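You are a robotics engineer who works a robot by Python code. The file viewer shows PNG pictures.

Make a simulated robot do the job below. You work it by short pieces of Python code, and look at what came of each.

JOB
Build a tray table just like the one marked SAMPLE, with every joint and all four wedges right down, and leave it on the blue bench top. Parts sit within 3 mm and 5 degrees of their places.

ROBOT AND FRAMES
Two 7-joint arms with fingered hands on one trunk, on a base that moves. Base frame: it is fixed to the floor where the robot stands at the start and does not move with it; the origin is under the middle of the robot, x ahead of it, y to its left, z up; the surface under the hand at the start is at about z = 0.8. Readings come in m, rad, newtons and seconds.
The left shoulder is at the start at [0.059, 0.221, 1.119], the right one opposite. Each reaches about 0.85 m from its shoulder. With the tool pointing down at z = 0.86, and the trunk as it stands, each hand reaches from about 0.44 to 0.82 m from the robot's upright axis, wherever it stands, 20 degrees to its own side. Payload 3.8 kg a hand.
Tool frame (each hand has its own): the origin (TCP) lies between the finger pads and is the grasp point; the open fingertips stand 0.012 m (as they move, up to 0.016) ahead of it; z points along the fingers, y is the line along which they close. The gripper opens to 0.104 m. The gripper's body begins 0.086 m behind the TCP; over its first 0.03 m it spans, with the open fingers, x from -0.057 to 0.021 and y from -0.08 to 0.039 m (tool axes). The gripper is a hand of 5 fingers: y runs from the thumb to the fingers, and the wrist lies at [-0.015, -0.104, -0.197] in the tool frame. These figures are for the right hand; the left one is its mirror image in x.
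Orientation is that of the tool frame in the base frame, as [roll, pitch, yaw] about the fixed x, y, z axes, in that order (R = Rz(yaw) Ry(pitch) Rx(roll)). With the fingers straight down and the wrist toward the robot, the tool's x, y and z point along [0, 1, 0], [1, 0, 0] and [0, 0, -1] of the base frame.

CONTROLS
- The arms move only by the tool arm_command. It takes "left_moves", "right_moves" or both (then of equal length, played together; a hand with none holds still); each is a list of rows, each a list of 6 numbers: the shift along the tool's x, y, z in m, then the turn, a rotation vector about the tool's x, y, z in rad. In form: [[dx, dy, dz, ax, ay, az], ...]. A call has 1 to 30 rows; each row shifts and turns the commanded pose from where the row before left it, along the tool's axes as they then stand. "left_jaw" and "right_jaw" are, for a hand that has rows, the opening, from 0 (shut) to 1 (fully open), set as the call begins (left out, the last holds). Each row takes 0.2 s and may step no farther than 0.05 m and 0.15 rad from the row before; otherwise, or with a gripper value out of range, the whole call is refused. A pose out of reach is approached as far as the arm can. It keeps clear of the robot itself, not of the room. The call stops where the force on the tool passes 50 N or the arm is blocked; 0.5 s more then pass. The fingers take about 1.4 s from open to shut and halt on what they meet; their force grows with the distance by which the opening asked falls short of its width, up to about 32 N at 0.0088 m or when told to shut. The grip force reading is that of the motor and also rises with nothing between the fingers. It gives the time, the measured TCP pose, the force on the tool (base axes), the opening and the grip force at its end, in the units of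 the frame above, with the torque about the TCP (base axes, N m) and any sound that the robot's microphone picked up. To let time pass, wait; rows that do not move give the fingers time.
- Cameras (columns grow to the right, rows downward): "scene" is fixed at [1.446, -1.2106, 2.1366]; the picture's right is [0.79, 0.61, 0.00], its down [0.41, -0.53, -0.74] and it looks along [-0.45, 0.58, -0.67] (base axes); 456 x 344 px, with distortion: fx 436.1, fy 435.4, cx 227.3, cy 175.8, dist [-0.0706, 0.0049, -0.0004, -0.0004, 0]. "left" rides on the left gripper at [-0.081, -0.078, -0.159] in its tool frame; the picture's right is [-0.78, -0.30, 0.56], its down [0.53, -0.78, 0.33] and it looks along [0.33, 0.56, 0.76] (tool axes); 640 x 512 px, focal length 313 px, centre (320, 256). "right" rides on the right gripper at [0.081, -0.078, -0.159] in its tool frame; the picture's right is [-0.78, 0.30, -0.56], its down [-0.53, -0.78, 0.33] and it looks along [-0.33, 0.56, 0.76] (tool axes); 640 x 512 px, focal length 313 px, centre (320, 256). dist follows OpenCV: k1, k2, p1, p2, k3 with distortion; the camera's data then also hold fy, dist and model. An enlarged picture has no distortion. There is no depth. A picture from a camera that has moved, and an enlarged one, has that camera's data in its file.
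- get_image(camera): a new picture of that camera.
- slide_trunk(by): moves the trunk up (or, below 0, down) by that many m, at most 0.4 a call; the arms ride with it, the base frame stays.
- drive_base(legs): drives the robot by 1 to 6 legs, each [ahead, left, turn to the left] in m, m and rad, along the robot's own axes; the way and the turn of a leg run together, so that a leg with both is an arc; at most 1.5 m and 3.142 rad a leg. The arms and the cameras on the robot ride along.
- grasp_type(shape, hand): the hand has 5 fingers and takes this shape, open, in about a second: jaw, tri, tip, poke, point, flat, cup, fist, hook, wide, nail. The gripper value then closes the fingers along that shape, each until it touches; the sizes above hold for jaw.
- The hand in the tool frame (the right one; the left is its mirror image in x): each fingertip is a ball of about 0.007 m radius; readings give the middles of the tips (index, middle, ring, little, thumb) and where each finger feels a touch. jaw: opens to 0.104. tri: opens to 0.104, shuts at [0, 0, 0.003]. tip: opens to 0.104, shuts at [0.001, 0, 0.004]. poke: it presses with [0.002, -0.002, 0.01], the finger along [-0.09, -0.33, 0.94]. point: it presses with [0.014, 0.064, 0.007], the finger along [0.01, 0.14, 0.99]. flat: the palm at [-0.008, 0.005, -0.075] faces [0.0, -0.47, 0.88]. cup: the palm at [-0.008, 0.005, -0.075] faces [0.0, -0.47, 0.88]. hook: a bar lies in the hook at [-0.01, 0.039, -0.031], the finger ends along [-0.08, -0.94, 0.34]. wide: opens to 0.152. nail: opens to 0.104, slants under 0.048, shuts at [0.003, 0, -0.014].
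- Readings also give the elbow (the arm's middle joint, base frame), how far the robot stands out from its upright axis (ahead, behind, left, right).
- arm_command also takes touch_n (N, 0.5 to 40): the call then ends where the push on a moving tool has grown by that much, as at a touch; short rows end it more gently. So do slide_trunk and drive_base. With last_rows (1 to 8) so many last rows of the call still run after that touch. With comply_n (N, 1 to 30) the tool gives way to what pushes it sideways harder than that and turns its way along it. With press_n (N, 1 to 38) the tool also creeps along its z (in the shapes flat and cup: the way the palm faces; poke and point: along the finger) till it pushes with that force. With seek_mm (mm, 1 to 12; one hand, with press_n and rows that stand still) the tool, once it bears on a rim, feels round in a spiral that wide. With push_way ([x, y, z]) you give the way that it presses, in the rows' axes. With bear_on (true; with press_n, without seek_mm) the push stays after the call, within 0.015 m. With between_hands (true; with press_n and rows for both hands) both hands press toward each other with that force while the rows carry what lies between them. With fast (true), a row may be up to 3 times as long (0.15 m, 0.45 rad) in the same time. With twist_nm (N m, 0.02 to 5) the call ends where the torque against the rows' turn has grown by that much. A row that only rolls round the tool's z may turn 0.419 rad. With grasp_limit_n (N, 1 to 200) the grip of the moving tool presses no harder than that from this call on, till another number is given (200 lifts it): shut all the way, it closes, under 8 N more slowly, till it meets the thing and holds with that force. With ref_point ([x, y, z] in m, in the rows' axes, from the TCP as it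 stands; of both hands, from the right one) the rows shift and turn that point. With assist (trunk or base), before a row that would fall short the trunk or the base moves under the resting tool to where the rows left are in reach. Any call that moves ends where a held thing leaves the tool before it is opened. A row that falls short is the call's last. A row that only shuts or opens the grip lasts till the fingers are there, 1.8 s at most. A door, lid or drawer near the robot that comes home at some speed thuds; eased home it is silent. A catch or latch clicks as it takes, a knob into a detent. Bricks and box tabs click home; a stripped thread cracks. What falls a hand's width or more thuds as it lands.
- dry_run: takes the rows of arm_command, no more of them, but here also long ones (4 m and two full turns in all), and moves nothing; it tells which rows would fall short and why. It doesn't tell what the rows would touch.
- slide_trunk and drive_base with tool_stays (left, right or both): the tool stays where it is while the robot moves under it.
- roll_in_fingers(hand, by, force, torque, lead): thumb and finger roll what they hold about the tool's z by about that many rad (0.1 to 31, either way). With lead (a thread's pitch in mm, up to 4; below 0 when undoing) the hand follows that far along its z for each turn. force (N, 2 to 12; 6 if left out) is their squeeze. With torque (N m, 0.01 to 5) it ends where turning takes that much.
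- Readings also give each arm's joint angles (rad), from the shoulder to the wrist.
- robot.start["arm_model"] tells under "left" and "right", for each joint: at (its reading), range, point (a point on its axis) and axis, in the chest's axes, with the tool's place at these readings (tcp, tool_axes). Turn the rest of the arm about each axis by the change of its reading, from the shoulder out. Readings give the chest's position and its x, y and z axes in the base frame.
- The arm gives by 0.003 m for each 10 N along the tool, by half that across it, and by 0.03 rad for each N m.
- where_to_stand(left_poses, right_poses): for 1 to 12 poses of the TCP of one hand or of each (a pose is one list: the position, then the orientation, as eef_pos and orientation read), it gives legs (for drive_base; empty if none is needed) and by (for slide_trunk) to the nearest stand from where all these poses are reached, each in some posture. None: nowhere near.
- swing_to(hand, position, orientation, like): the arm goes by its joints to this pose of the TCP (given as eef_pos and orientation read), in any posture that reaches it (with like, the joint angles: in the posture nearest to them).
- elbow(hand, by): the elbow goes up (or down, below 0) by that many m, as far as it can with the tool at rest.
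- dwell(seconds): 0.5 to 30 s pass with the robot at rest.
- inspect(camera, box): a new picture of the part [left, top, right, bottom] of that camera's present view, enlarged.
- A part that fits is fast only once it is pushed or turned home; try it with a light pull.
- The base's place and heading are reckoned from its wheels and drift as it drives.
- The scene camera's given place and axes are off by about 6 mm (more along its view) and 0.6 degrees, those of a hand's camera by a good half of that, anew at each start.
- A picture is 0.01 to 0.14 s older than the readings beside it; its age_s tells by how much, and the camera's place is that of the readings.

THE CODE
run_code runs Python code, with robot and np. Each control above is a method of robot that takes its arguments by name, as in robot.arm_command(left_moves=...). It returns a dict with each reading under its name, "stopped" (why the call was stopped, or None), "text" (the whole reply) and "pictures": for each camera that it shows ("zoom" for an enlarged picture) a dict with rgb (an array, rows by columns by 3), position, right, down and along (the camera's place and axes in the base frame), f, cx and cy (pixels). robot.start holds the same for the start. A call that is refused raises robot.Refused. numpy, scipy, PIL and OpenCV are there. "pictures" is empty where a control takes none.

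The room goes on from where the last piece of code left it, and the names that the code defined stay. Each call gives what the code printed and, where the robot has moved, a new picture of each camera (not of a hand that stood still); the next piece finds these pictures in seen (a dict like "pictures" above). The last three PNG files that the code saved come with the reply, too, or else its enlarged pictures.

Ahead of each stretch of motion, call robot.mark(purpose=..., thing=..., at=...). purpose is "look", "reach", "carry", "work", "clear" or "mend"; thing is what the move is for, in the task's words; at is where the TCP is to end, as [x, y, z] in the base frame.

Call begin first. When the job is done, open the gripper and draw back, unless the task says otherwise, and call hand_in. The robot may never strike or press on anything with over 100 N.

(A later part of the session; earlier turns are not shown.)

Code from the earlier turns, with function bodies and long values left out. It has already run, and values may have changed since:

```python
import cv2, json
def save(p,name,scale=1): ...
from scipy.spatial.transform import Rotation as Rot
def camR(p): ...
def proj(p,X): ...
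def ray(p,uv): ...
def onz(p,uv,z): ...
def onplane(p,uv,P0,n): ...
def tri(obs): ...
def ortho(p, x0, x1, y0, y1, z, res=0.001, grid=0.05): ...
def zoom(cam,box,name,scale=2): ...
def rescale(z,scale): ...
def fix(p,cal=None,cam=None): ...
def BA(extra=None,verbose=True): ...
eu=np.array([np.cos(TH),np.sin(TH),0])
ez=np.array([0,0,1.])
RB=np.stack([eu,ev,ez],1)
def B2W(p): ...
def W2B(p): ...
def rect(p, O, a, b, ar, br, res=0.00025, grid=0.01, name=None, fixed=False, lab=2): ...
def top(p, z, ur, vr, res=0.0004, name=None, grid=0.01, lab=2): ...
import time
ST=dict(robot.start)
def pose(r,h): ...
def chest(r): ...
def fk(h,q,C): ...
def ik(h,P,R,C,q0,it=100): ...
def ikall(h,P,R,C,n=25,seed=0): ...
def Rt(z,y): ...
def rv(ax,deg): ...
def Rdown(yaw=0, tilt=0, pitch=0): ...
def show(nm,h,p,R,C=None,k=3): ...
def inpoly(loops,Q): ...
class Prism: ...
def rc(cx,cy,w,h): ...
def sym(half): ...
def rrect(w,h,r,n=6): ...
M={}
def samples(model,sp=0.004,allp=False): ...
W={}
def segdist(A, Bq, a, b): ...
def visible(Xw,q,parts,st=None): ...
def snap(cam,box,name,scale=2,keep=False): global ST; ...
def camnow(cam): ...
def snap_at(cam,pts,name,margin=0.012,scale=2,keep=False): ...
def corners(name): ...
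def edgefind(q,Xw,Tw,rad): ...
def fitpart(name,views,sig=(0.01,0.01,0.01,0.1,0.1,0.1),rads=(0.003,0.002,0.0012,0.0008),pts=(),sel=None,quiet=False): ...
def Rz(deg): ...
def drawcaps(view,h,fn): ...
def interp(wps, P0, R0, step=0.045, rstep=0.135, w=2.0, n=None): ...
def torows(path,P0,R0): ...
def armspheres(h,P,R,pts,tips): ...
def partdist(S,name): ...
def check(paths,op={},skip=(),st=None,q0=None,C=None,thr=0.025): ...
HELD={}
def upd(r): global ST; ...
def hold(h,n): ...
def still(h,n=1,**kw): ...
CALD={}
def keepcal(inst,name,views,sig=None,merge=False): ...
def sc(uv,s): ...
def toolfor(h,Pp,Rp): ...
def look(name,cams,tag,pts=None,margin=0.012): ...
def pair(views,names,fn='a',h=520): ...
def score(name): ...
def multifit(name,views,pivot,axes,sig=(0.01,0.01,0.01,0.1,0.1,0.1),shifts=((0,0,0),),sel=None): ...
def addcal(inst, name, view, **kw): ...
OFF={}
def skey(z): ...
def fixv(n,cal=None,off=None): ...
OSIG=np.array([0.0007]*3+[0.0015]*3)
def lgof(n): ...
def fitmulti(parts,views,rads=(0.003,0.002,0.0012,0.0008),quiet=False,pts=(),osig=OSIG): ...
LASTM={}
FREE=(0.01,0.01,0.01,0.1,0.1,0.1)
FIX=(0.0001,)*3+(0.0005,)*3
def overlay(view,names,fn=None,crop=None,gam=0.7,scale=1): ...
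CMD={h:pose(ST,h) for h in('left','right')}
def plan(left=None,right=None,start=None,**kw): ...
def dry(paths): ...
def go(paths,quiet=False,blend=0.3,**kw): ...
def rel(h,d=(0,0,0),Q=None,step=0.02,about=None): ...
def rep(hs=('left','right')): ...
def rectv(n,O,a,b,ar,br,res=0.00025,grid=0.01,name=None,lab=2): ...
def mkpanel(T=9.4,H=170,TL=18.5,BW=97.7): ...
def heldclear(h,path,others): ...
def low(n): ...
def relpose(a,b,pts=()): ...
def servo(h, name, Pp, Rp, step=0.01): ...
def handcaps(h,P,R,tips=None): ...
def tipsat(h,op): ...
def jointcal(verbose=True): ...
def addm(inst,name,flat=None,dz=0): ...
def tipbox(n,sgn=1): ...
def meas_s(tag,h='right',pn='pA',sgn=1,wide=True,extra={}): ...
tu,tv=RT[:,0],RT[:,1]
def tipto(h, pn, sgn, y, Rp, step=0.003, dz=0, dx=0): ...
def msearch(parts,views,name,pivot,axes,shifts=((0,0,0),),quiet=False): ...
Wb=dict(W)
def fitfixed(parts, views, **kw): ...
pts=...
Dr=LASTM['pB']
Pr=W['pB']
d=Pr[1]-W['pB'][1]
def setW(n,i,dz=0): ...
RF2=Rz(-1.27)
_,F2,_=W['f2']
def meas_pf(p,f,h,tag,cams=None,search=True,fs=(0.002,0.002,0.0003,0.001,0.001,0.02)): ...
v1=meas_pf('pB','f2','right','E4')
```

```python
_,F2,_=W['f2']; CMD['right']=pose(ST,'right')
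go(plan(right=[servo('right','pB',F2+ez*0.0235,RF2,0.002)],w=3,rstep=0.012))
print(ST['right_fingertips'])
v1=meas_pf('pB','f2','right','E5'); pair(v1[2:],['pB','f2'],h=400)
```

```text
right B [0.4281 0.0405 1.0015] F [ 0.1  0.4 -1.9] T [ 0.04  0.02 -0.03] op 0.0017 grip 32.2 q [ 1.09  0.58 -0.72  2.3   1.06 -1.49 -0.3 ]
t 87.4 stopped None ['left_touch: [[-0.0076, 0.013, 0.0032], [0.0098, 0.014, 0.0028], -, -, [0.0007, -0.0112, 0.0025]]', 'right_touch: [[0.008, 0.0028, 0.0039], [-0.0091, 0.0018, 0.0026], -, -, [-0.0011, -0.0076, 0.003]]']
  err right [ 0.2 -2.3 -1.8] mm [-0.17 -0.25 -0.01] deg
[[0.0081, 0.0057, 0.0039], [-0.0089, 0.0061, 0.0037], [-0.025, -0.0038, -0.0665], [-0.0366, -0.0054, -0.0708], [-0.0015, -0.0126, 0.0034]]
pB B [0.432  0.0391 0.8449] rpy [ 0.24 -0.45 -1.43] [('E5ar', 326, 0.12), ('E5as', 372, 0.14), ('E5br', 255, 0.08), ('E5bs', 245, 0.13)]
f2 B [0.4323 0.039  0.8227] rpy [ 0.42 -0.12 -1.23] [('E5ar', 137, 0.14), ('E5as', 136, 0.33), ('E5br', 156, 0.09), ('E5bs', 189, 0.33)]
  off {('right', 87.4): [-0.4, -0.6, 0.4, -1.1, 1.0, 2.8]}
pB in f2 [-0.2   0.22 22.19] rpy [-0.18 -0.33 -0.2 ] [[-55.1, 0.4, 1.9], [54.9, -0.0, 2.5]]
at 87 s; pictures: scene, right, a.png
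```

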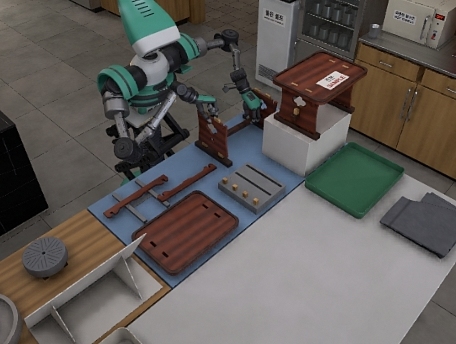

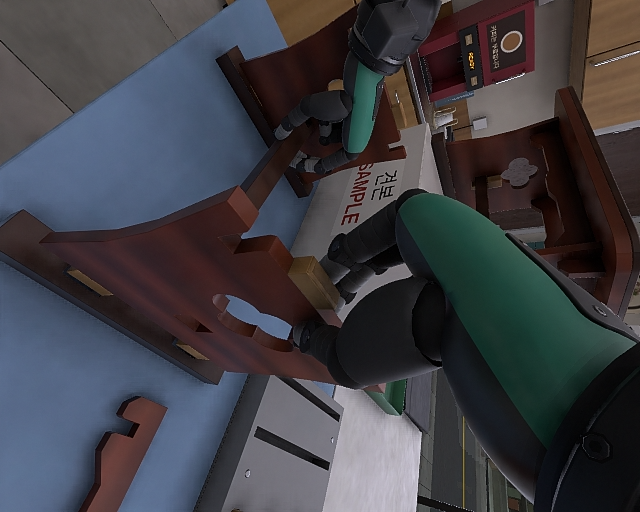

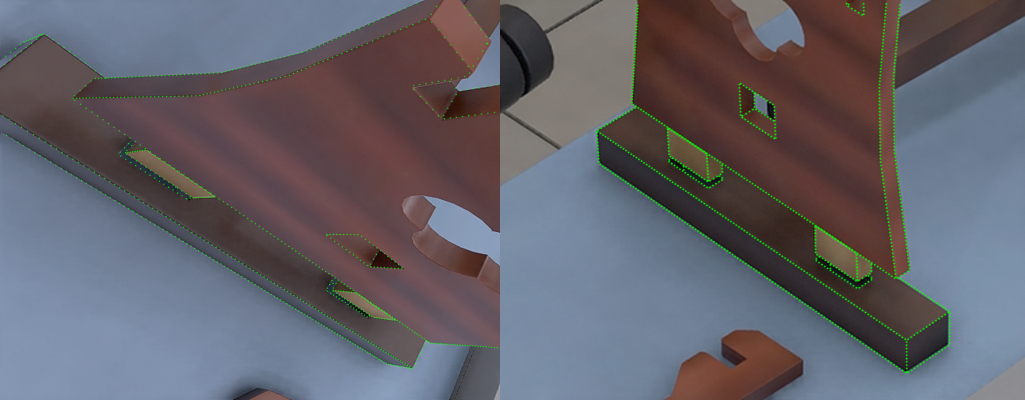

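```python
_,F2,_=W['f2']; CMD['right']=pose(ST,'right')
robot.mark(purpose='work',thing='second side panel into its foot',at=(CMD['right'][0]-ez*0.022).tolist())
go(plan(right=[rel('right',-ez*0.026,step=0.003)],w=1.5),touch_n=8)
v1=meas_pf('pB','f2','right','E6',search=False); pair(v1[2:],['pB','f2'],h=400)
```

```text
right B [0.4282 0.041  0.9786] F [0.2 0.  4.3] T [-0.03 -0.   -0.03] op 0.0017 grip 31.9 q [ 1.03  0.6  -0.75  2.31  1.01 -1.44 -0.32]
t 89.8 stopped None ['left_touch: [[-0.0083, 0.0128, 0.0025], [0.0094, 0.0139, 0.0036], -, -, [0.0003, -0.0105, 0.003]]', 'right_touch: [[0.0079, 0.002, 0.0041], [-0.0087, 0.0017, 0.0029], -, -, [-0.0004, -0.0081, 0.0037]]']
  err right [0.1 0.5 3.1] mm [ 0.2  -0.06 -0.01] deg
pB B [0.4313 0.0397 0.8227] rpy [ 0.05  0.08 -1.22] [('E6ar', 286, 0.11), ('E6as', 321, 0.14), ('E6br', 222, 0.1), ('E6bs', 207, 0.13)]
f2 B [0.4322 0.0395 0.823 ] rpy [ 0.45 -0.1  -1.25] [('E6ar', 138, 0.16), ('E6as', 145, 0.11), ('E6br', 157, 0.13), ('E6bs', 174, 0.14)]
  off {('right', 89.8): [0.2, -0.6, 1.5, 0.5, -0.9, -0.6]}
pB in f2 [-0.96  0.19 -0.24] rpy [-0.4   0.18  0.04] [[-56.0, 0.0, -20.1], [54.0, 0.1, -20.4]]
at 90 s; pictures: scene, right, a.png
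```

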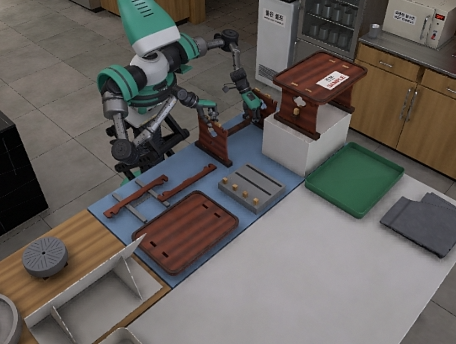

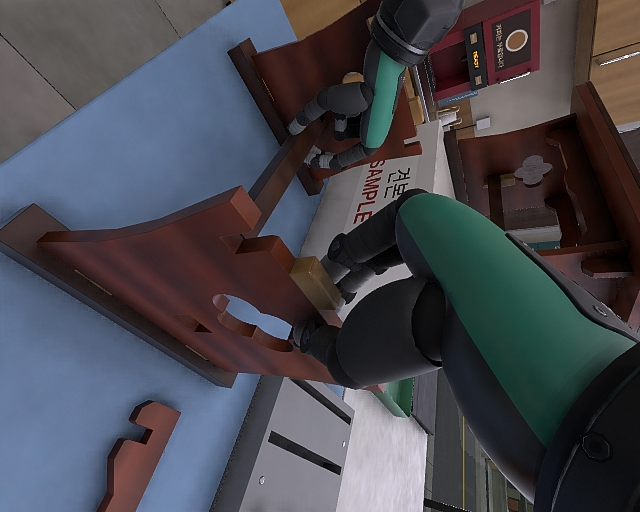

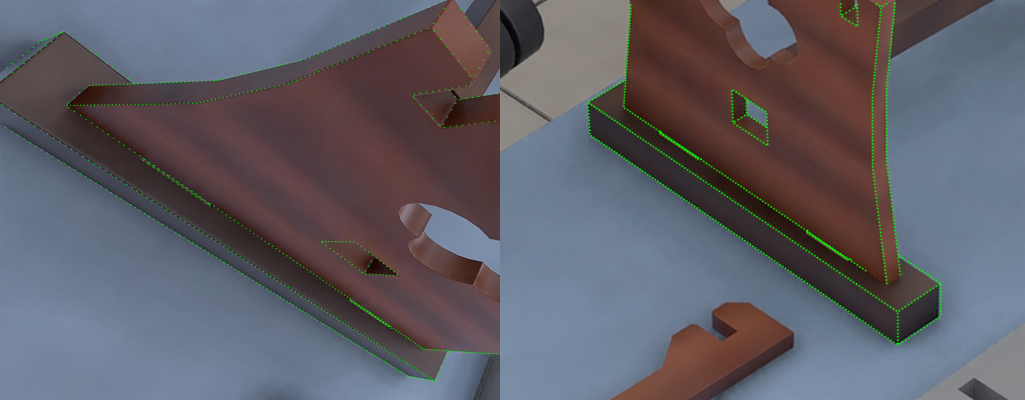

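```python
addm('pB_set','pB'); addm('f2_set2','f2',(0,0,1))
setW('pA','pA_set'); setW('f1','f1_set')
def meas_all(tag,search=True,show=True):
    vs=look('str',['left','scene','right'],tag+'a')+look('pB',['right','scene'],tag+'b')+look('pA',['right','scene','left'],tag+'c')+look('str',['scene'],tag+'d',tipbox('str',-1),0.005)
    FT=(0.003,0.003,0.0003,0.002,0.002,0.03); PN=(0.003,0.003,0.001,0.02,0.01,0.03)
    pr={'str':(0.003,)*3+(0.02,)*3,'pA':PN,'pB':PN,'f1':FT,'f2':FT}
    fitmulti(pr,vs,rads=(0.003,0.002),quiet=True,osig=OSIG*0.6); fitmulti(pr,vs,rads=(0.0012,0.0008),quiet=True,osig=OSIG*0.6)
    for n in pr: print(n,W2B(W[n][1]),np.round(np.degrees(Rot.from_matrix(RB.T@W[n][2]).as_euler('xyz')),2),end=' | ')
    print(); relpose('str','pB',[(0,-172.5,0)]); relpose('str','pA'); relpose('pA','f1'); relpose('pB','f2')
    for h,(n,_,_2) in list(HELD.items()): hold(h,n)
    return vs
t=time.time(); vs=meas_all('F1'); print(time.time()-t)
pair(['F1al','F1ar','F1ds'],['str','pA','pB','f1','f2'],h=400)
```

```text
str [0.4343 0.2306 0.8727] [ 0.08 -1.33 -3.48] | pA [0.4422 0.3648 0.823 ] [ 0.13  0.14 -2.45] | pB [0.4315 0.0394 0.8229] [ 0.03  0.03 -1.21] | f1 [0.4428 0.3664 0.822 ] [-0.02  0.19 -2.35] | f2 [0.4333 0.0388 0.8237] [ 0.46 -0.1  -1.22] | 
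str in pB [ -1.27 191.19  49.68] rpy [ 0.05 -1.36 -2.26] [[-8.1, 18.8, 49.5]]
str in pA [  -2.27 -134.39   50.  ] rpy [-0.05 -1.48 -1.02] []
pA in f1 [-0.57 -1.63  0.96] rpy [ 0.15 -0.05 -0.1 ] []
pB in f2 [-1.78  0.53 -0.78] rpy [-0.43  0.13  0.01] []
27.743560314178467
at 90 s; pictures: a.png
```

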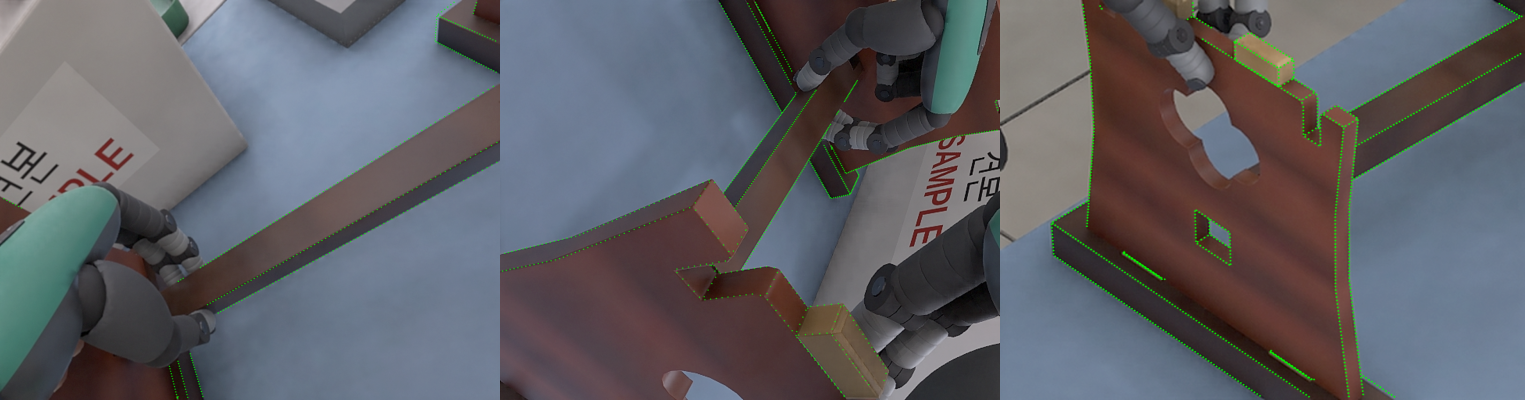

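```python
def panel_on(y,yaw,dx=0):
    # pose of panel B with its hole on the stretcher's axis at y (stretcher frame), standing on the bench
    _,PS,RS=W['str']; P=PS+RS@[dx,y,0]; P[2]=W['pB'][1][2]; return P,Rz(yaw)
robot.mark(purpose='work',thing='second side panel onto the stretcher',at=(CMD['right'][0]+tv*0.056).tolist())
w1=rel('right',ez*0.0026,step=0.002); w2=servo('right','pB',*panel_on(-0.1825,-3.0),0.003); w2=(w2[0]+ez*0.0026,w2[1],0.003)
f2rel=(W['pB'][2].T@(W['f2'][1]-W['pB'][1]))
go(plan(right=[w1,w2],w=2,rstep=0.012),blend=0)
def follow(f,p): W[f]=('foot',np.r_[W[p][1][:2],0.8223],Rz(np.degrees(Rot.from_matrix(RB.T@W[p][2]).as_euler('xyz'))[2]))
def meas_b(tag):
    v=look('pB',['right','scene'],tag+'b'); P,R=pose(ST,'right')
    msearch({'pB':FREE},v,'pB',P,[(eu,[-1.5,0,1.5]),(ez,[-1.5,0,1.5])],quiet=True); follow('f2','pB')
    vs=v+look('str',['left','scene','right'],tag+'a')
    pr={'str':(0.003,0.001,0.003)+(0.02,)*3,'pB':(0.003,0.003,0.001,0.02,0.01,0.03),'f2':(0.003,0.003,0.0003,0.002,0.002,0.03)}
    fitmulti(pr,vs,rads=(0.003,0.0015,0.0008),quiet=True,osig=OSIG*0.6)
    for n in pr: print(n,W2B(W[n][1]),np.round(np.degrees(Rot.from_matrix(RB.T@W[n][2]).as_euler('xyz')),2),end=' | ')
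    print(); relpose('str','pB',[(0,-172.5,0)]); relpose('pB','f2')
    for h,(n,_,_2) in list(HELD.items()): hold(h,n)
    _,P,R=W['pB']; hp=np.array([P+R@[x,y,z] for x in(-0.02,0.02) for y in(-0.04,0.01) for z in(0.03,0.07)]); look('pB',['right','scene'],tag+'h',hp,0.005)
    return vs
vs=meas_b('F2'); pair(['F2hr','F2hs','F2al'],['str','pB','f2'],h=400)
```

```text
right B [0.4209 0.0511 0.9782] F [ 1.4 -0.6  2.3] T [-0.06  0.02  0.02] op 0.0016 grip 32.5 q [ 1.05  0.57 -0.78  2.32  0.96 -1.47 -0.25]
t 91.8 stopped None ['left_touch: [[-0.0077, 0.0133, 0.0024], [0.0101, 0.0131, 0.0037], -, -, [0.001, -0.0111, 0.0035]]', 'right_touch: [[0.0077, 0.0011, 0.0024], [-0.0093, 0.0031, 0.0035], -, -, [-0.0009, -0.0089, 0.0029]]']
  err right [ 1.   1.  -2.1] mm [-0.22 -0.15  0.14] deg
str [0.4344 0.2306 0.8723] [ 0.3  -1.15 -3.46] | pB [0.423 0.042 0.823] [-2.28  0.06 -1.24] | f2 [0.4223 0.0418 0.8231] [ 0.05 -0.04 -1.25] | 
str in pB [  7.32 186.64  56.86] rpy [ 2.58 -1.12 -2.27] [[0.7, 14.4, 49.1]]
pB in f2 [ 0.63  0.18 -0.15] rpy [-2.33  0.1   0.01] []
at 92 s; pictures: scene, right, a.png
```

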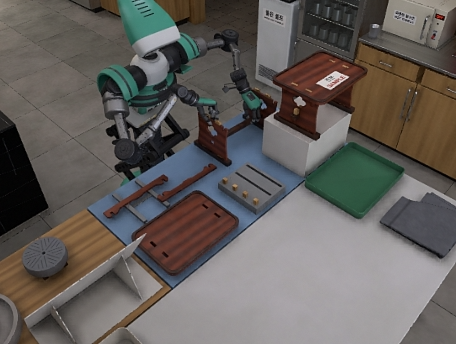

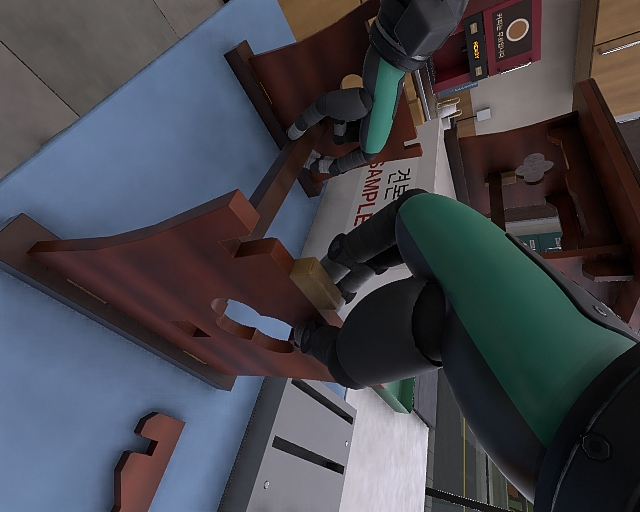

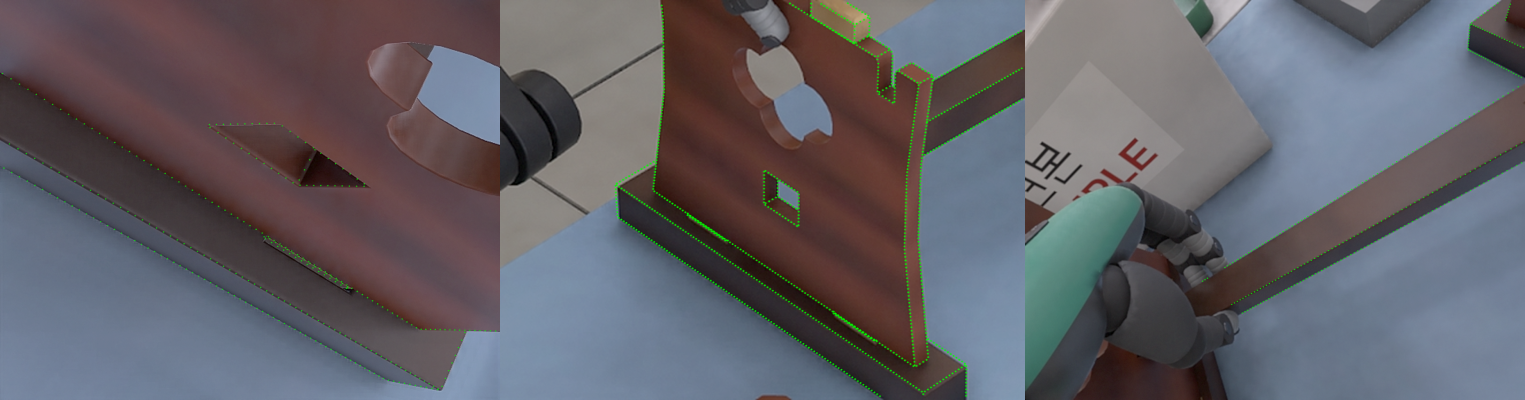

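```python
sv=W['str'][2][:,1].copy(); sv[2]=0; su=np.cross(sv,ez)
go(plan(right=[rel('right',ez*0.0016+su*0.0005,step=0.002),rel('right',ez*0.0016+su*0.0005+sv*0.024,step=0.003)],w=1.5),blend=0,touch_n=4); rep(['left'])
vs=meas_b('F3'); pair(['F3hr','F3hs'],['str','pB','f2'],h=400)
```

```text
right B [0.4231 0.0741 0.9811] F [-1.3 -1.4 -3.2] T [-0.09 -0.   -0.05] op 0.0007 grip 32.0 q [ 1.09  0.49 -0.84  2.26  0.92 -1.48 -0.23]
t 94.3 stopped None ['left_touch: [[-0.0086, 0.0126, 0.0036], [0.0106, 0.0133, 0.0036], -, -, [0.001, -0.0107, 0.0017]]', 'right_touch: [[0.0084, 0.0023, 0.0041], [-0.0094, 0.0016, 0.0034], -, -, [0.0003, -0.0076, 0.0031]]']
  err right [ 1.3  0.1 -0.8] mm [-0.22 -0.15  0.14] deg
left B [0.4382 0.293  0.8764] F [1.  0.  0.2] T [-0.04  0.03  0.03] op 0.0219 grip 14.7 q [ 1.25  1.39 -1.21  2.28  0.95 -1.07  0.86]
t 94.3 stopped None ['left_touch: [[-0.0086, 0.0126, 0.0036], [0.0106, 0.0133, 0.0036], -, -, [0.001, -0.0107, 0.0017]]', 'right_touch: [[0.0084, 0.0023, 0.0041], [-0.0094, 0.0016, 0.0034], -, -, [0.0003, -0.0076, 0.0031]]']
str [0.4348 0.2307 0.8735] [-0.24 -0.74 -3.41] | pB [0.4246 0.0618 0.8238] [-3.37  0.02 -5.02] | f2 [0.4242 0.0616 0.8228] [ 0.03 -0.05 -5.13] | 
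str in pB [ -4.69 165.99  59.51] rpy [ 3.14 -0.85  1.56] [[0.1, -6.2, 50.1]]
pB in f2 [0.46 0.2  1.06] rpy [-3.4   0.06  0.11] []
at 94 s; pictures: scene, right, a.png
```

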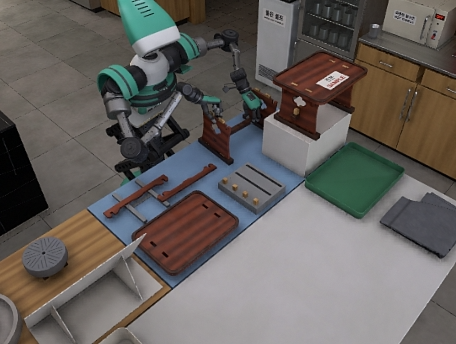

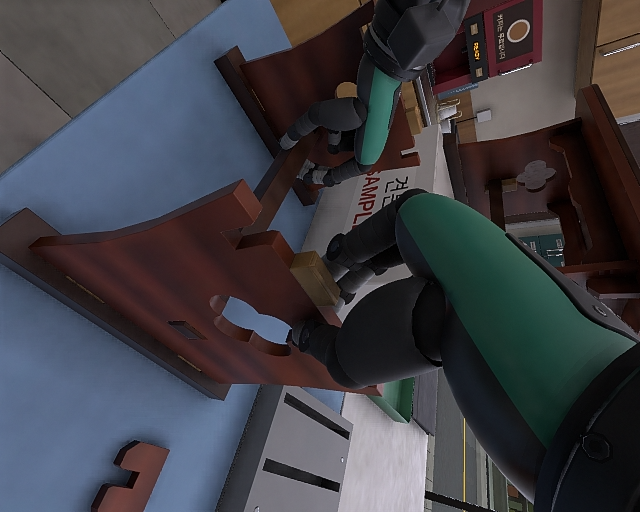

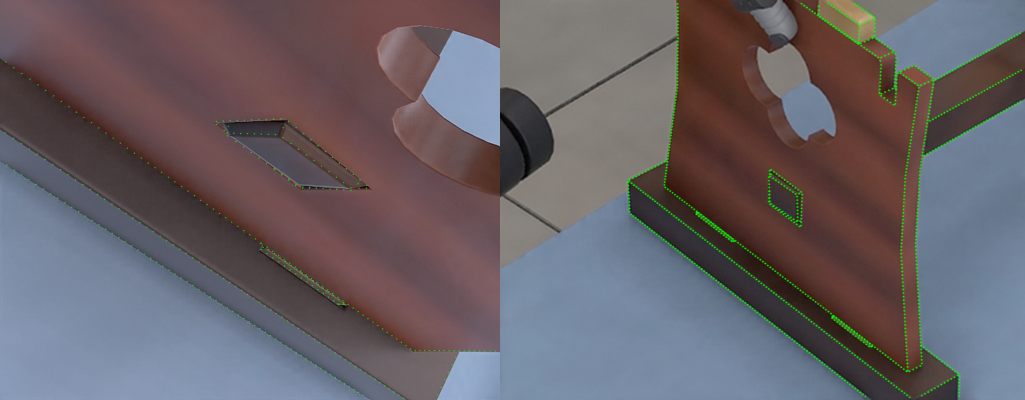

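```python
Q=rv(ez,1.4)
w1=rel('right',sv*0.0340-ez*0.0005,Q,0.004); w2=rel('right',sv*0.0255-ez*0.001,Q,0.002)
go(plan(right=[w1,(w1[0]+sv*1e-4,w1[1],0.00007),w2],w=1.5),blend=0,touch_n=5); rep(['left'])
vs=meas_b('F4'); pair(['F4hr','F4hs'],['str','pB','f2'],h=400)
```

```text
right B [0.422  0.0876 0.9808] F [ 0.3 -2.  -1.7] T [-0.09 -0.   -0.04] op 0.0007 grip 32.1 q [ 1.11  0.45 -0.86  2.24  0.9  -1.48 -0.22]
t 96.0 stopped stopped in row 6 (right hand): the force on the tool changed by as much as was asked; the commanded pose now lies on the row's line, as far along as the tool got ['left_touch: [[-0.0079, 0.0131, 0.0031], [0.0104, 0.0142, 0.0024], -, -, [0.0027, -0.0105, 0.003]]', 'right_touch: [[0.0095, 0.002, 0.0037], [-0.0094, 0.0018, 0.0035], -, -, [-0.0003, -0.0075, 0.0022]]']
  err right [ -1.4 -11.8  -0.1] mm [ 0.04  0.12 -0.9 ] deg
left B [0.4378 0.2936 0.8767] F [-0.5  1.2  1.2] T [ 0.02 -0.02  0.02] op 0.0219 grip 15.0 q [ 1.25  1.4  -1.21  2.28  0.96 -1.06  0.85]
t 96.0 stopped stopped in row 6 (right hand): the force on the tool changed by as much as was asked; the commanded pose now lies on the row's line, as far along as the tool got ['left_touch: [[-0.0079, 0.0131, 0.0031], [0.0104, 0.0142, 0.0024], -, -, [0.0027, -0.0105, 0.003]]', 'right_touch: [[0.0095, 0.002, 0.0037], [-0.0094, 0.0018, 0.0035], -, -, [-0.0003, -0.0075, 0.0022]]']
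str [0.4348 0.2295 0.8738] [-0.27  0.12 -3.54] | pB [0.425  0.0718 0.8245] [-4.57 -0.11 -4.78] | f2 [0.425  0.0714 0.823 ] [-0.11  0.01 -4.85] | 
str in pB [ -3.27 153.55  61.77] rpy [4.31 0.13 1.26] [[0.5, -18.4, 48.8]]
pB in f2 [-0.05  0.37  1.49] rpy [-4.46 -0.12  0.07] []
at 96 s; pictures: scene, right, a.png
```

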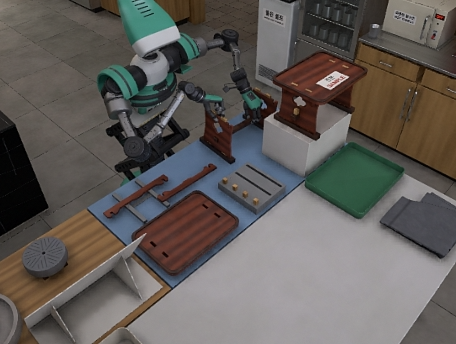

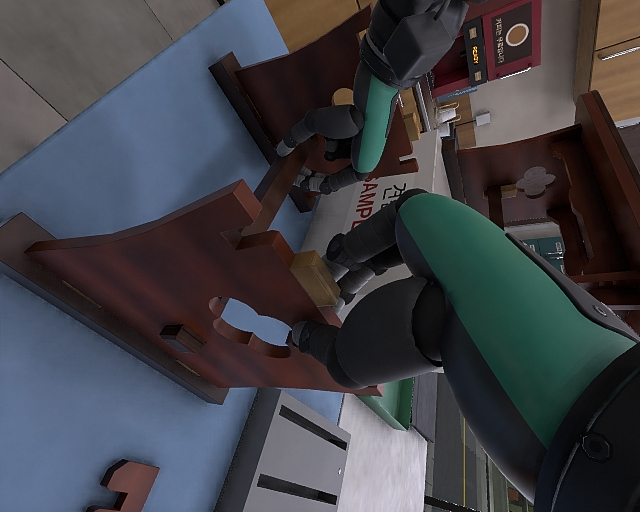

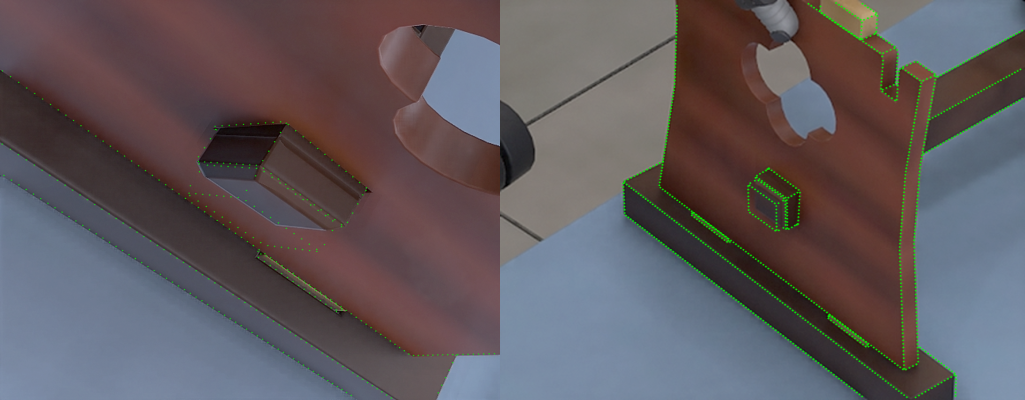

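```python
_,PS,RS=W['str']
vv=['F4hr','F4hs','F4ar','F4as','F4al']+look('pA',['right','scene'],'F5')
O0=dict(OFF); best=None
for d in np.arange(0,0.009,0.001):
    W['str']=('str',PS+RS[:,1]*d,RS); s=fitfixed({'str':(0.001,0.001,0.001,0.005,0.01,0.005)},vv[:4],rads=(0.001,0.0008),quiet=True); print(round(d,3),round(s),W2B(W['str'][1]))
    if best is None or s>best[0]: best=(s,W['str'])
W['str']=best[1]
fitmulti({'pA':(0.003,0.003,0.001,0.02,0.01,0.03),'f1':(0.003,0.003,0.0003,0.002,0.002,0.03)},vv[5:],osig=OSIG*0.3)
relpose('str','pB',[(0,-172.5,0)]); relpose('str','pA')
snap_at('right',tipbox('str',1),'F6r',0.0); pair(['F4hr','F6r'],['str','pB','pA'],h=520)
```

```text
0.0 179 [0.4347 0.2294 0.8738]
0.001 176 [0.4347 0.2294 0.8738]
0.002 142 [0.4348 0.2312 0.8738]
0.003 142 [0.4349 0.2328 0.8738]
0.004 143 [0.435  0.2343 0.8738]
0.005 152 [0.435  0.235  0.8738]
0.006 159 [0.435  0.2352 0.8738]
0.007 148 [0.4351 0.2359 0.8738]
0.008 151 [0.4351 0.238  0.8737]
pA B [0.4423 0.3651 0.8233] rpy [-0.71  0.18 -2.42] [('F5r', 228, 0.24), ('F5s', 194, 0.17)]
f1 B [0.4428 0.3667 0.8221] rpy [-0.    0.17 -2.3 ] [('F5r', 111, 0.03), ('F5s', 51, 0.11)]
  off {('right', 96.0): [0.2, -0.0, 0.3, -0.1, 0.2, 0.2]}
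str in pB [ -3.33 153.49  61.79] rpy [4.32 0.38 1.26] [[0.4, -18.5, 48.8]]
str in pA [  -1.98 -136.51   48.81] rpy [ 0.47  0.21 -1.14] []
at 96 s; pictures: a.png
```

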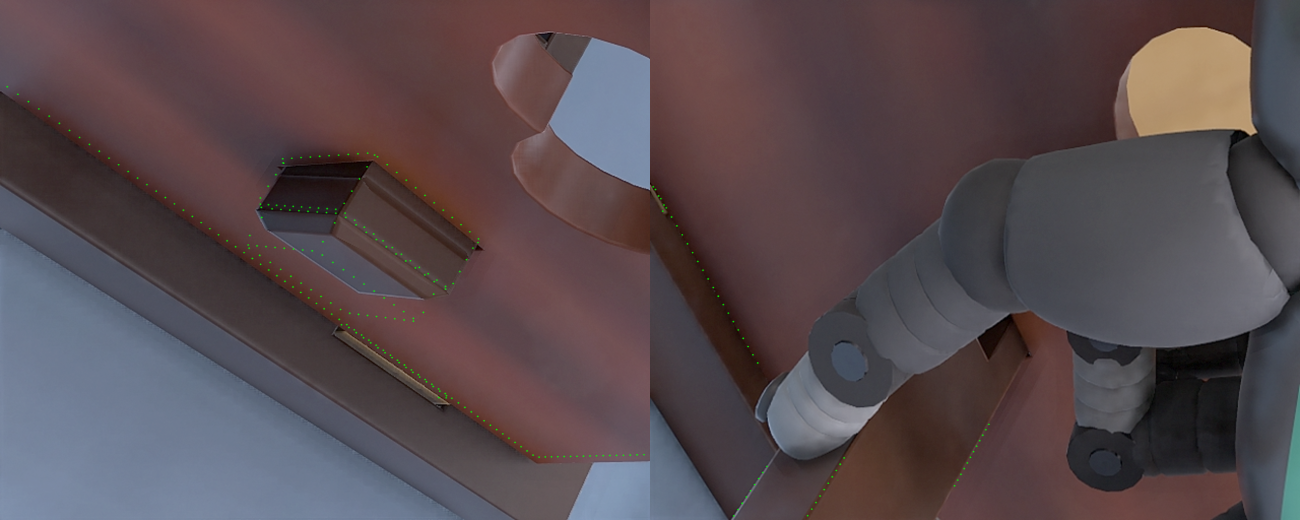

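```python
M['str']=[Prism([rc(0,0,24,344)]+[rc(0,y,8.7,16.6) for y in(-149,-121,121,149)],2,-10,10)]+[Prism([rc(0,y,19.6,2.3)],2,-7.8,7.8,False) for y in(-173.15,173.15)]
W['str']=('str',PS+RS[:,1]*0.0055,RS)
fitfixed({'str':(0.001,0.001,0.001,0.005,0.01,0.005)},['F4hr','F4hs','F4ar','F4as','F4al'],rads=(0.001,0.0008)); relpose('str','pB',[(0,-172.5,0)]); relpose('str','pA')
_,PS,RS=W['str']
snap_at('right',[PS+RS@[x,y,0.01] for x in(-0.015,0.015) for y in(0.105,0.14)],'F7r',0.003)
q=fixv('F7r'); im=overlay('F7r',[])
for y in np.arange(0.105,0.14,0.005):
    for x in(-0.00435,0.00435,0.012):
        u=proj(q,PS+RS@[x,y,0.01]); cv2.circle(im,(int(u[0]),int(u[1])),3,(0,255,0),-1)
    cv2.putText(im,'%d'%round(y*1000),(int(u[0])+6,int(u[1])+5),0,0.6,(255,255,0),2)
a=cv2.resize(overlay('F4hr',['str']),(640,512),interpolation=cv2.INTER_AREA); save(np.concatenate([a,cv2.resize(im,(640,512),interpolation=cv2.INTER_AREA)],1),'a.png')
```

```text
str B [0.4351 0.2344 0.8738] rpy [-0.33  0.06 -3.49] [('F4hr', 19, 0.15), ('F4hs', 70, 0.2), ('F4ar', 86, 0.15), ('F4as', 119, 0.17), ('F4al', 122, 0.1)]
  off {('left', 96.0): [-0.0, 0.0, -0.0, -0.0, 0.0, -0.0], ('right', 96.0): [0.0, -0.0, 0.0, 0.0, 0.0, 0.0]}
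str in pB [ -3.36 158.52  62.1 ] rpy [4.24 0.07 1.3 ] [[0.5, -13.5, 49.3]]
str in pA [  -1.81 -131.47   48.79] rpy [ 0.38 -0.1  -1.07] []
at 96 s; pictures: a.png
```

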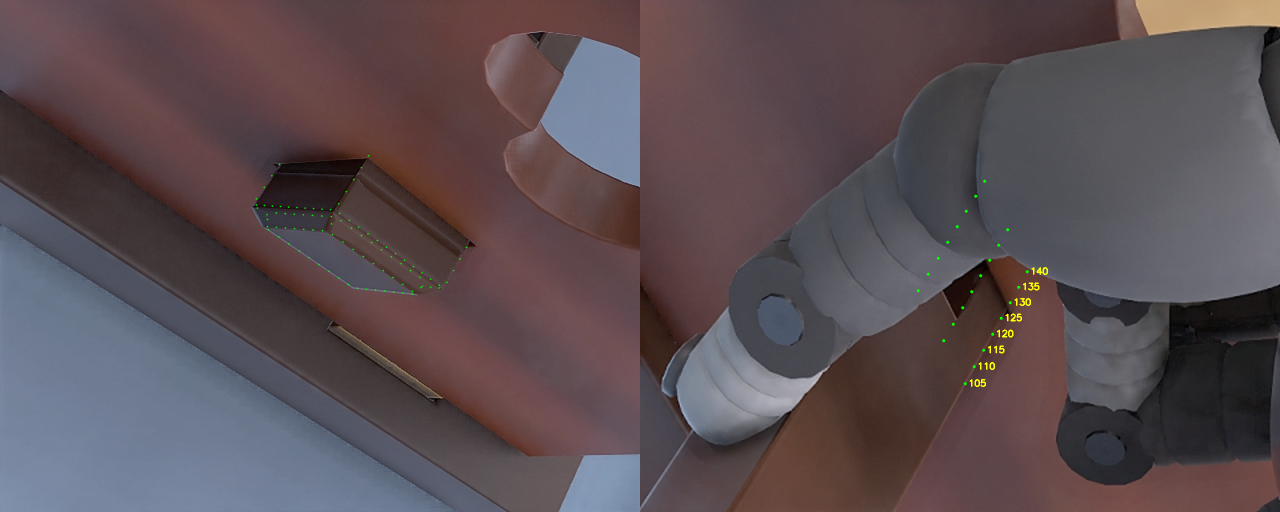

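```python
hold('left','str'); CMD['right']=pose(ST,'right')
sv=W['str'][2][:,1].copy(); sv[2]=0; su=np.cross(sv,ez)
w1=rel('right',sv*0.001-ez*0.0006,rv(su,3.5)@rv(ez,0.5),0.002); w2=rel('right',sv*0.009-ez*0.0006,rv(su,4.5)@rv(ez,1.0),0.002)
go(plan(right=[w1,w2],w=1.5,rstep=0.015),blend=0,touch_n=6); rep(['left'])
vs=meas_b('F8'); pair(['F8hr','F8hs'],['str','pB','f2'],h=400)
```

```text
right B [0.4237 0.0893 0.9813] F [ 0.9 -3.1  1.1] T [-0.2  -0.02 -0.05] op 0.0002 grip 32.5 q [ 1.06  0.48 -0.83  2.26  0.9  -1.41 -0.24]
t 98.2 stopped stopped in row 8 (right hand): the force on the tool changed by as much as was asked; the commanded pose now lies on the row's line, as far along as the tool got ['left_touch: [[-0.0097, 0.0129, 0.0034], [0.0081, 0.0136, 0.0025], -, -, [0.0014, -0.0122, 0.0029]]', 'right_touch: [[0.0087, 0.0016, 0.0024], [-0.0097, 0.003, 0.0041], -, -, [0.0003, -0.0085, 0.0042]]']
  err right [ 1.2 -7.3  1.1] mm [-0.87 -0.01 -0.37] deg
left B [0.4369 0.2954 0.8767] F [-0.1  2.3  1. ] T [0.02 0.03 0.04] op 0.0215 grip 15.2 q [ 1.25  1.4  -1.21  2.27  0.96 -1.06  0.85]
t 98.2 stopped stopped in row 8 (right hand): the force on the tool changed by as much as was asked; the commanded pose now lies on the row's line, as far along as the tool got ['left_touch: [[-0.0097, 0.0129, 0.0034], [0.0081, 0.0136, 0.0025], -, -, [0.0014, -0.0122, 0.0029]]', 'right_touch: [[0.0087, 0.0016, 0.0024], [-0.0097, 0.003, 0.0041], -, -, [0.0003, -0.0085, 0.0042]]']
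str [0.4348 0.235  0.8735] [-0.24  0.41 -3.5 ] | pB [0.4249 0.0722 0.8241] [-4.93 -0.05 -4.52] | f2 [0.4262 0.0775 0.822 ] [ 0.02  0.01 -4.46] | 
str in pB [ -2.96 158.22  63.21] rpy [4.69 0.38 1.06] [[0.1, -13.7, 49.1]]
pB in f2 [-0.84 -5.35  2.14] rpy [-4.95 -0.06 -0.06] []
at 98 s; pictures: scene, right, a.png
```

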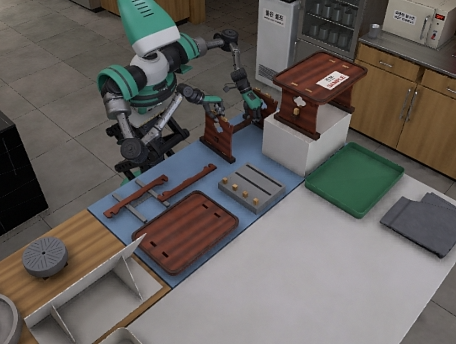

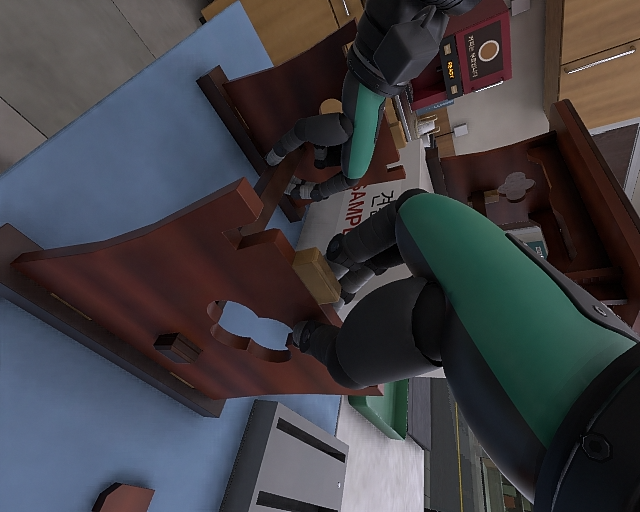

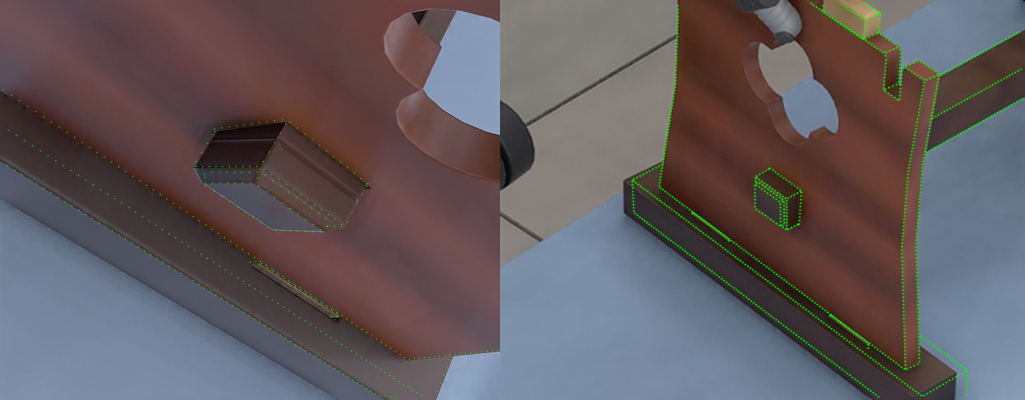

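```python
follow('f2','pB'); CMD['right']=pose(ST,'right')
robot.mark(purpose='mend',thing='second side panel, locked on the stretcher',at=(CMD['right'][0]-sv*0.009).tolist())
w1=rel('right',-sv*0.009+ez*0.0003,rv(su,3.5),0.002)
go(plan(right=[w1],w=1.5,rstep=0.015),blend=0); rep(['left'])
vs=meas_b('F9'); pair(['F9hr','F9hs'],['str','pB','f2'],h=400)
```

```text
right B [0.4217 0.0806 0.98  ] F [-0.3 -0.4 -2.6] T [-0.1  -0.02  0.04] op 0.0003 grip 32.2 q [ 0.99  0.54 -0.79  2.31  0.91 -1.33 -0.25]
t 99.8 stopped None ['left_touch: [[-0.0085, 0.0132, 0.0036], [0.0077, 0.0137, 0.0028], -, -, [-0.0004, -0.0106, 0.0024]]', 'right_touch: [[0.0091, 0.002, 0.0031], [-0.0084, 0.0014, 0.0042], -, -, [-0.0005, -0.0082, 0.0025]]']
  err right [-1.5  0.2 -1.6] mm [ 0.42 -0.24  0.16] deg
left B [0.4369 0.295  0.8764] F [-1.1  0.5  0.5] T [ 0.04  0.   -0.04] op 0.0214 grip 14.7 q [ 1.25  1.4  -1.21  2.28  0.96 -1.06  0.85]
t 99.8 stopped None ['left_touch: [[-0.0085, 0.0132, 0.0036], [0.0077, 0.0137, 0.0028], -, -, [-0.0004, -0.0106, 0.0024]]', 'right_touch: [[0.0091, 0.002, 0.0031], [-0.0084, 0.0014, 0.0042], -, -, [-0.0005, -0.0082, 0.0025]]']
str [0.4349 0.2345 0.8731] [ 0.    0.19 -3.71] | pB [0.4242 0.0785 0.8233] [ 0.24  0.07 -3.76] | f2 [0.4235 0.0788 0.8231] [ 0.07 -0.13 -3.82] | 
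str in pB [  0.38 156.54  49.13] rpy [-0.24  0.12  0.05] [[0.5, -16.0, 49.8]]
pB in f2 [ 0.74 -0.17  0.23] rpy [0.17 0.2  0.06] []
at 100 s; pictures: scene, right, a.png
```

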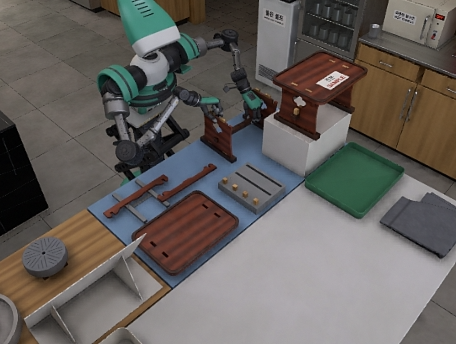

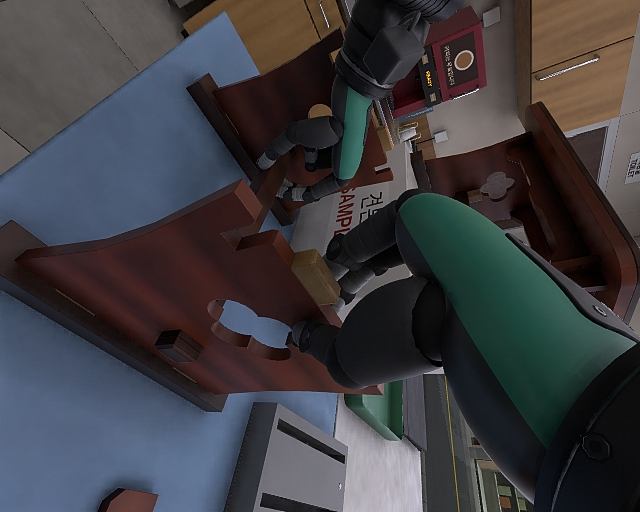

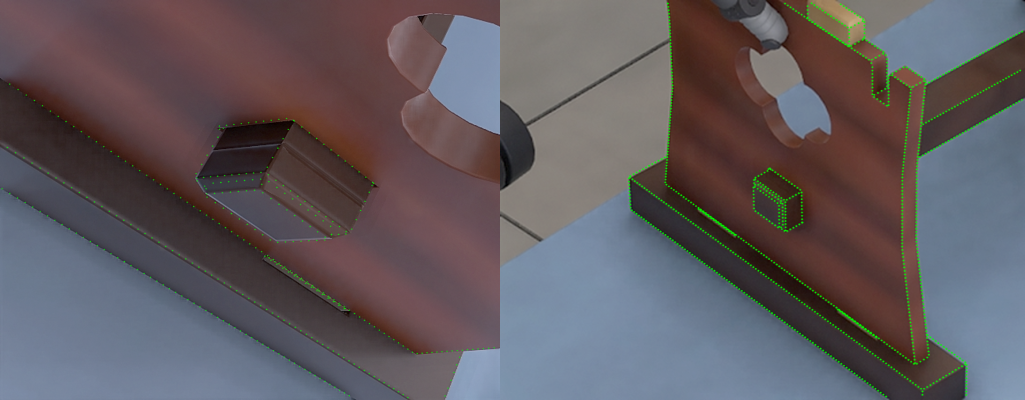

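```python
sv=W['str'][2][:,1].copy(); sv[2]=0; su=np.cross(sv,ez); CMD['left']=pose(ST,'left')
robot.mark(purpose='work',thing='second side panel onto the stretcher',at=(CMD['right'][0]+sv*0.019).tolist())
go(plan(right=[rel('right',sv*0.019+ez*0.0002,step=0.0025)],left=[rel('left',-sv*0.0028)],w=1.5),blend=0,touch_n=5)
vs=meas_b('F10')
v2=look('pA',['right','scene'],'F11'); fitmulti({'pA':(0.003,0.003,0.001,0.02,0.01,0.03),'f1':(0.003,0.003,0.0003,0.002,0.002,0.03)},v2,osig=OSIG*0.3); relpose('str','pA')
pair(['F10hr','F10hs'],['str','pB','f2'],h=400)
```

```text
left B [0.4378 0.2915 0.8755] F [-0.  -0.6  0. ] T [ 0.02  0.01 -0.01] op 0.0214 grip 14.0 q [ 1.25  1.39 -1.21  2.28  0.95 -1.07  0.86]
right B [0.423  0.0992 0.9793] F [-0.3 -0.7  0.2] T [-0.1   0.02  0.01] op 0.0003 grip 31.5 q [ 1.02  0.48 -0.83  2.26  0.87 -1.34 -0.24]
t 102.3 stopped None ['left_touch: [[-0.0094, 0.0128, 0.0045], [0.0093, 0.014, 0.0028], -, -, [0.0001, -0.0114, 0.003]]', 'right_touch: [[0.0086, 0.0014, 0.0028], [-0.0092, 0.0013, 0.0043], -, -, [-0.0007, -0.0079, 0.0031]]']
  err left [ 1.1 -0.6 -0.9] mm [-0. -0.  0.] deg
  err right [-1.4 -0.1 -2.5] mm [ 0.48 -0.13  0.36] deg
str [0.4353 0.2316 0.8733] [ 0.14  0.11 -3.4 ] | pB [0.4265 0.0973 0.8232] [ 0.29  0.08 -4.09] | f2 [0.4265 0.0977 0.8227] [-0.02  0.01 -4.06] | 
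str in pB [ -0.93 134.85  49.37] rpy [-0.15  0.03  0.68] [[1.1, -37.6, 49.8]]
pB in f2 [ 0.03 -0.39  0.5 ] rpy [ 0.31  0.08 -0.03] []
pA B [0.4426 0.3649 0.8229] rpy [-0.05  0.17 -2.57] [('F11r', 225, 0.15), ('F11s', 193, 0.19)]
f1 B [0.4427 0.3663 0.8221] rpy [ 0.01  0.18 -2.48] [('F11r', 106, 0.07), ('F11s', 47, 0.09)]
  off {('right', 102.3): [-0.2, 0.3, 0.3, -0.7, -0.4, -0.3]}
str in pA [  -1.49 -133.58   50.22] rpy [ 0.19 -0.06 -0.84] []
at 102 s; pictures: scene, right, a.png
```

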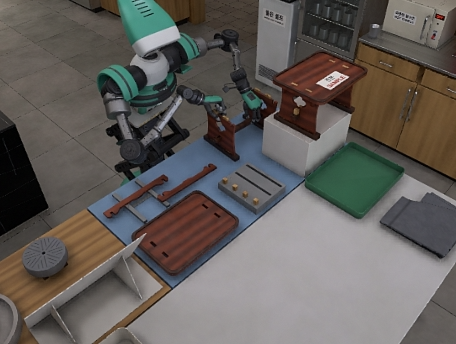

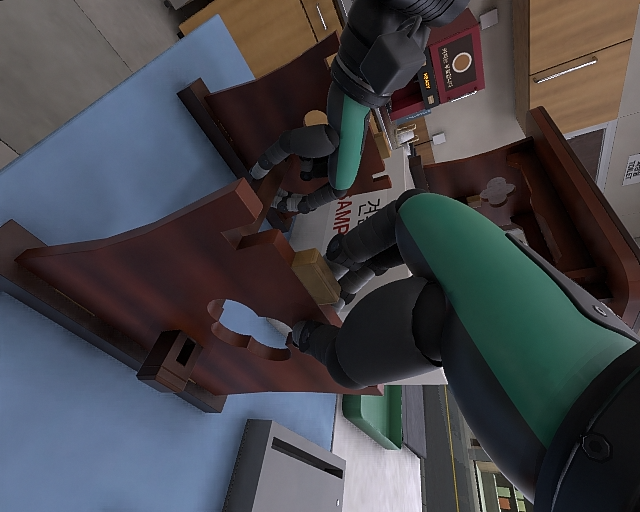

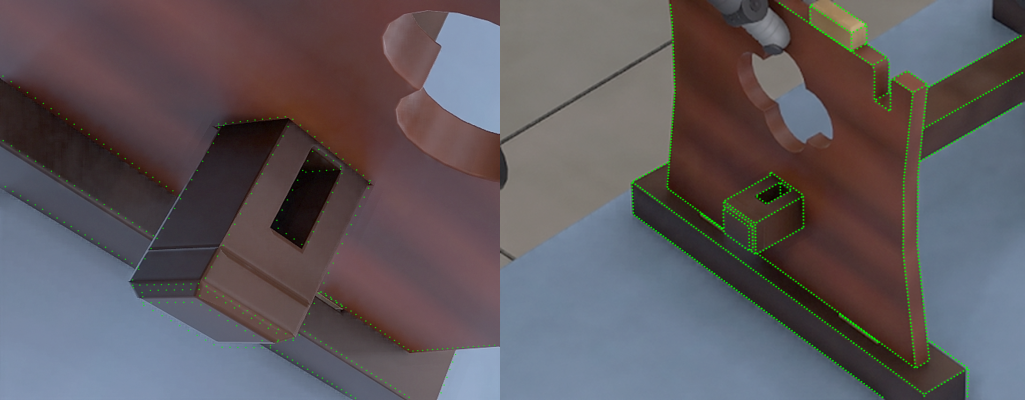

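```python
_,PS,RS=W['str']
snap_at('right',[PS+RS@[x,y,0.01] for x in(-0.015,0.015) for y in(0.105,0.14)],'G1r',0.003)
a=rectv('G1r',PS+RS[:,2]*0.01,-RS[:,1],RS[:,0],(-0.145,-0.10),(-0.02,0.02),0.0001,0.005)
b=rectv('F10hr',PS+RS[:,2]*0.01,-RS[:,1],RS[:,0],(0.13,0.18),(-0.02,0.02),0.0001,0.005)
save(np.concatenate([a,b],1),'a.png')
M['wedge']=[Prism([rc(0,0,18,18)],2,0,22)]
for i,u in enumerate([0.627,0.687,0.747,0.807]): W['w%d'%(i+1)]=('wedge',B2W((u,-0.084,0.8365)),Rz(0))
WN=['w1','w2','w3','w4']; wp=np.concatenate([corners(n) for n in WN])
snap_at('scene',wp,'G2s',0.015)
pair(['G2s','r1'],WN,'b',h=560)
```

```text
at 102 s; pictures: a.png, b.png
```

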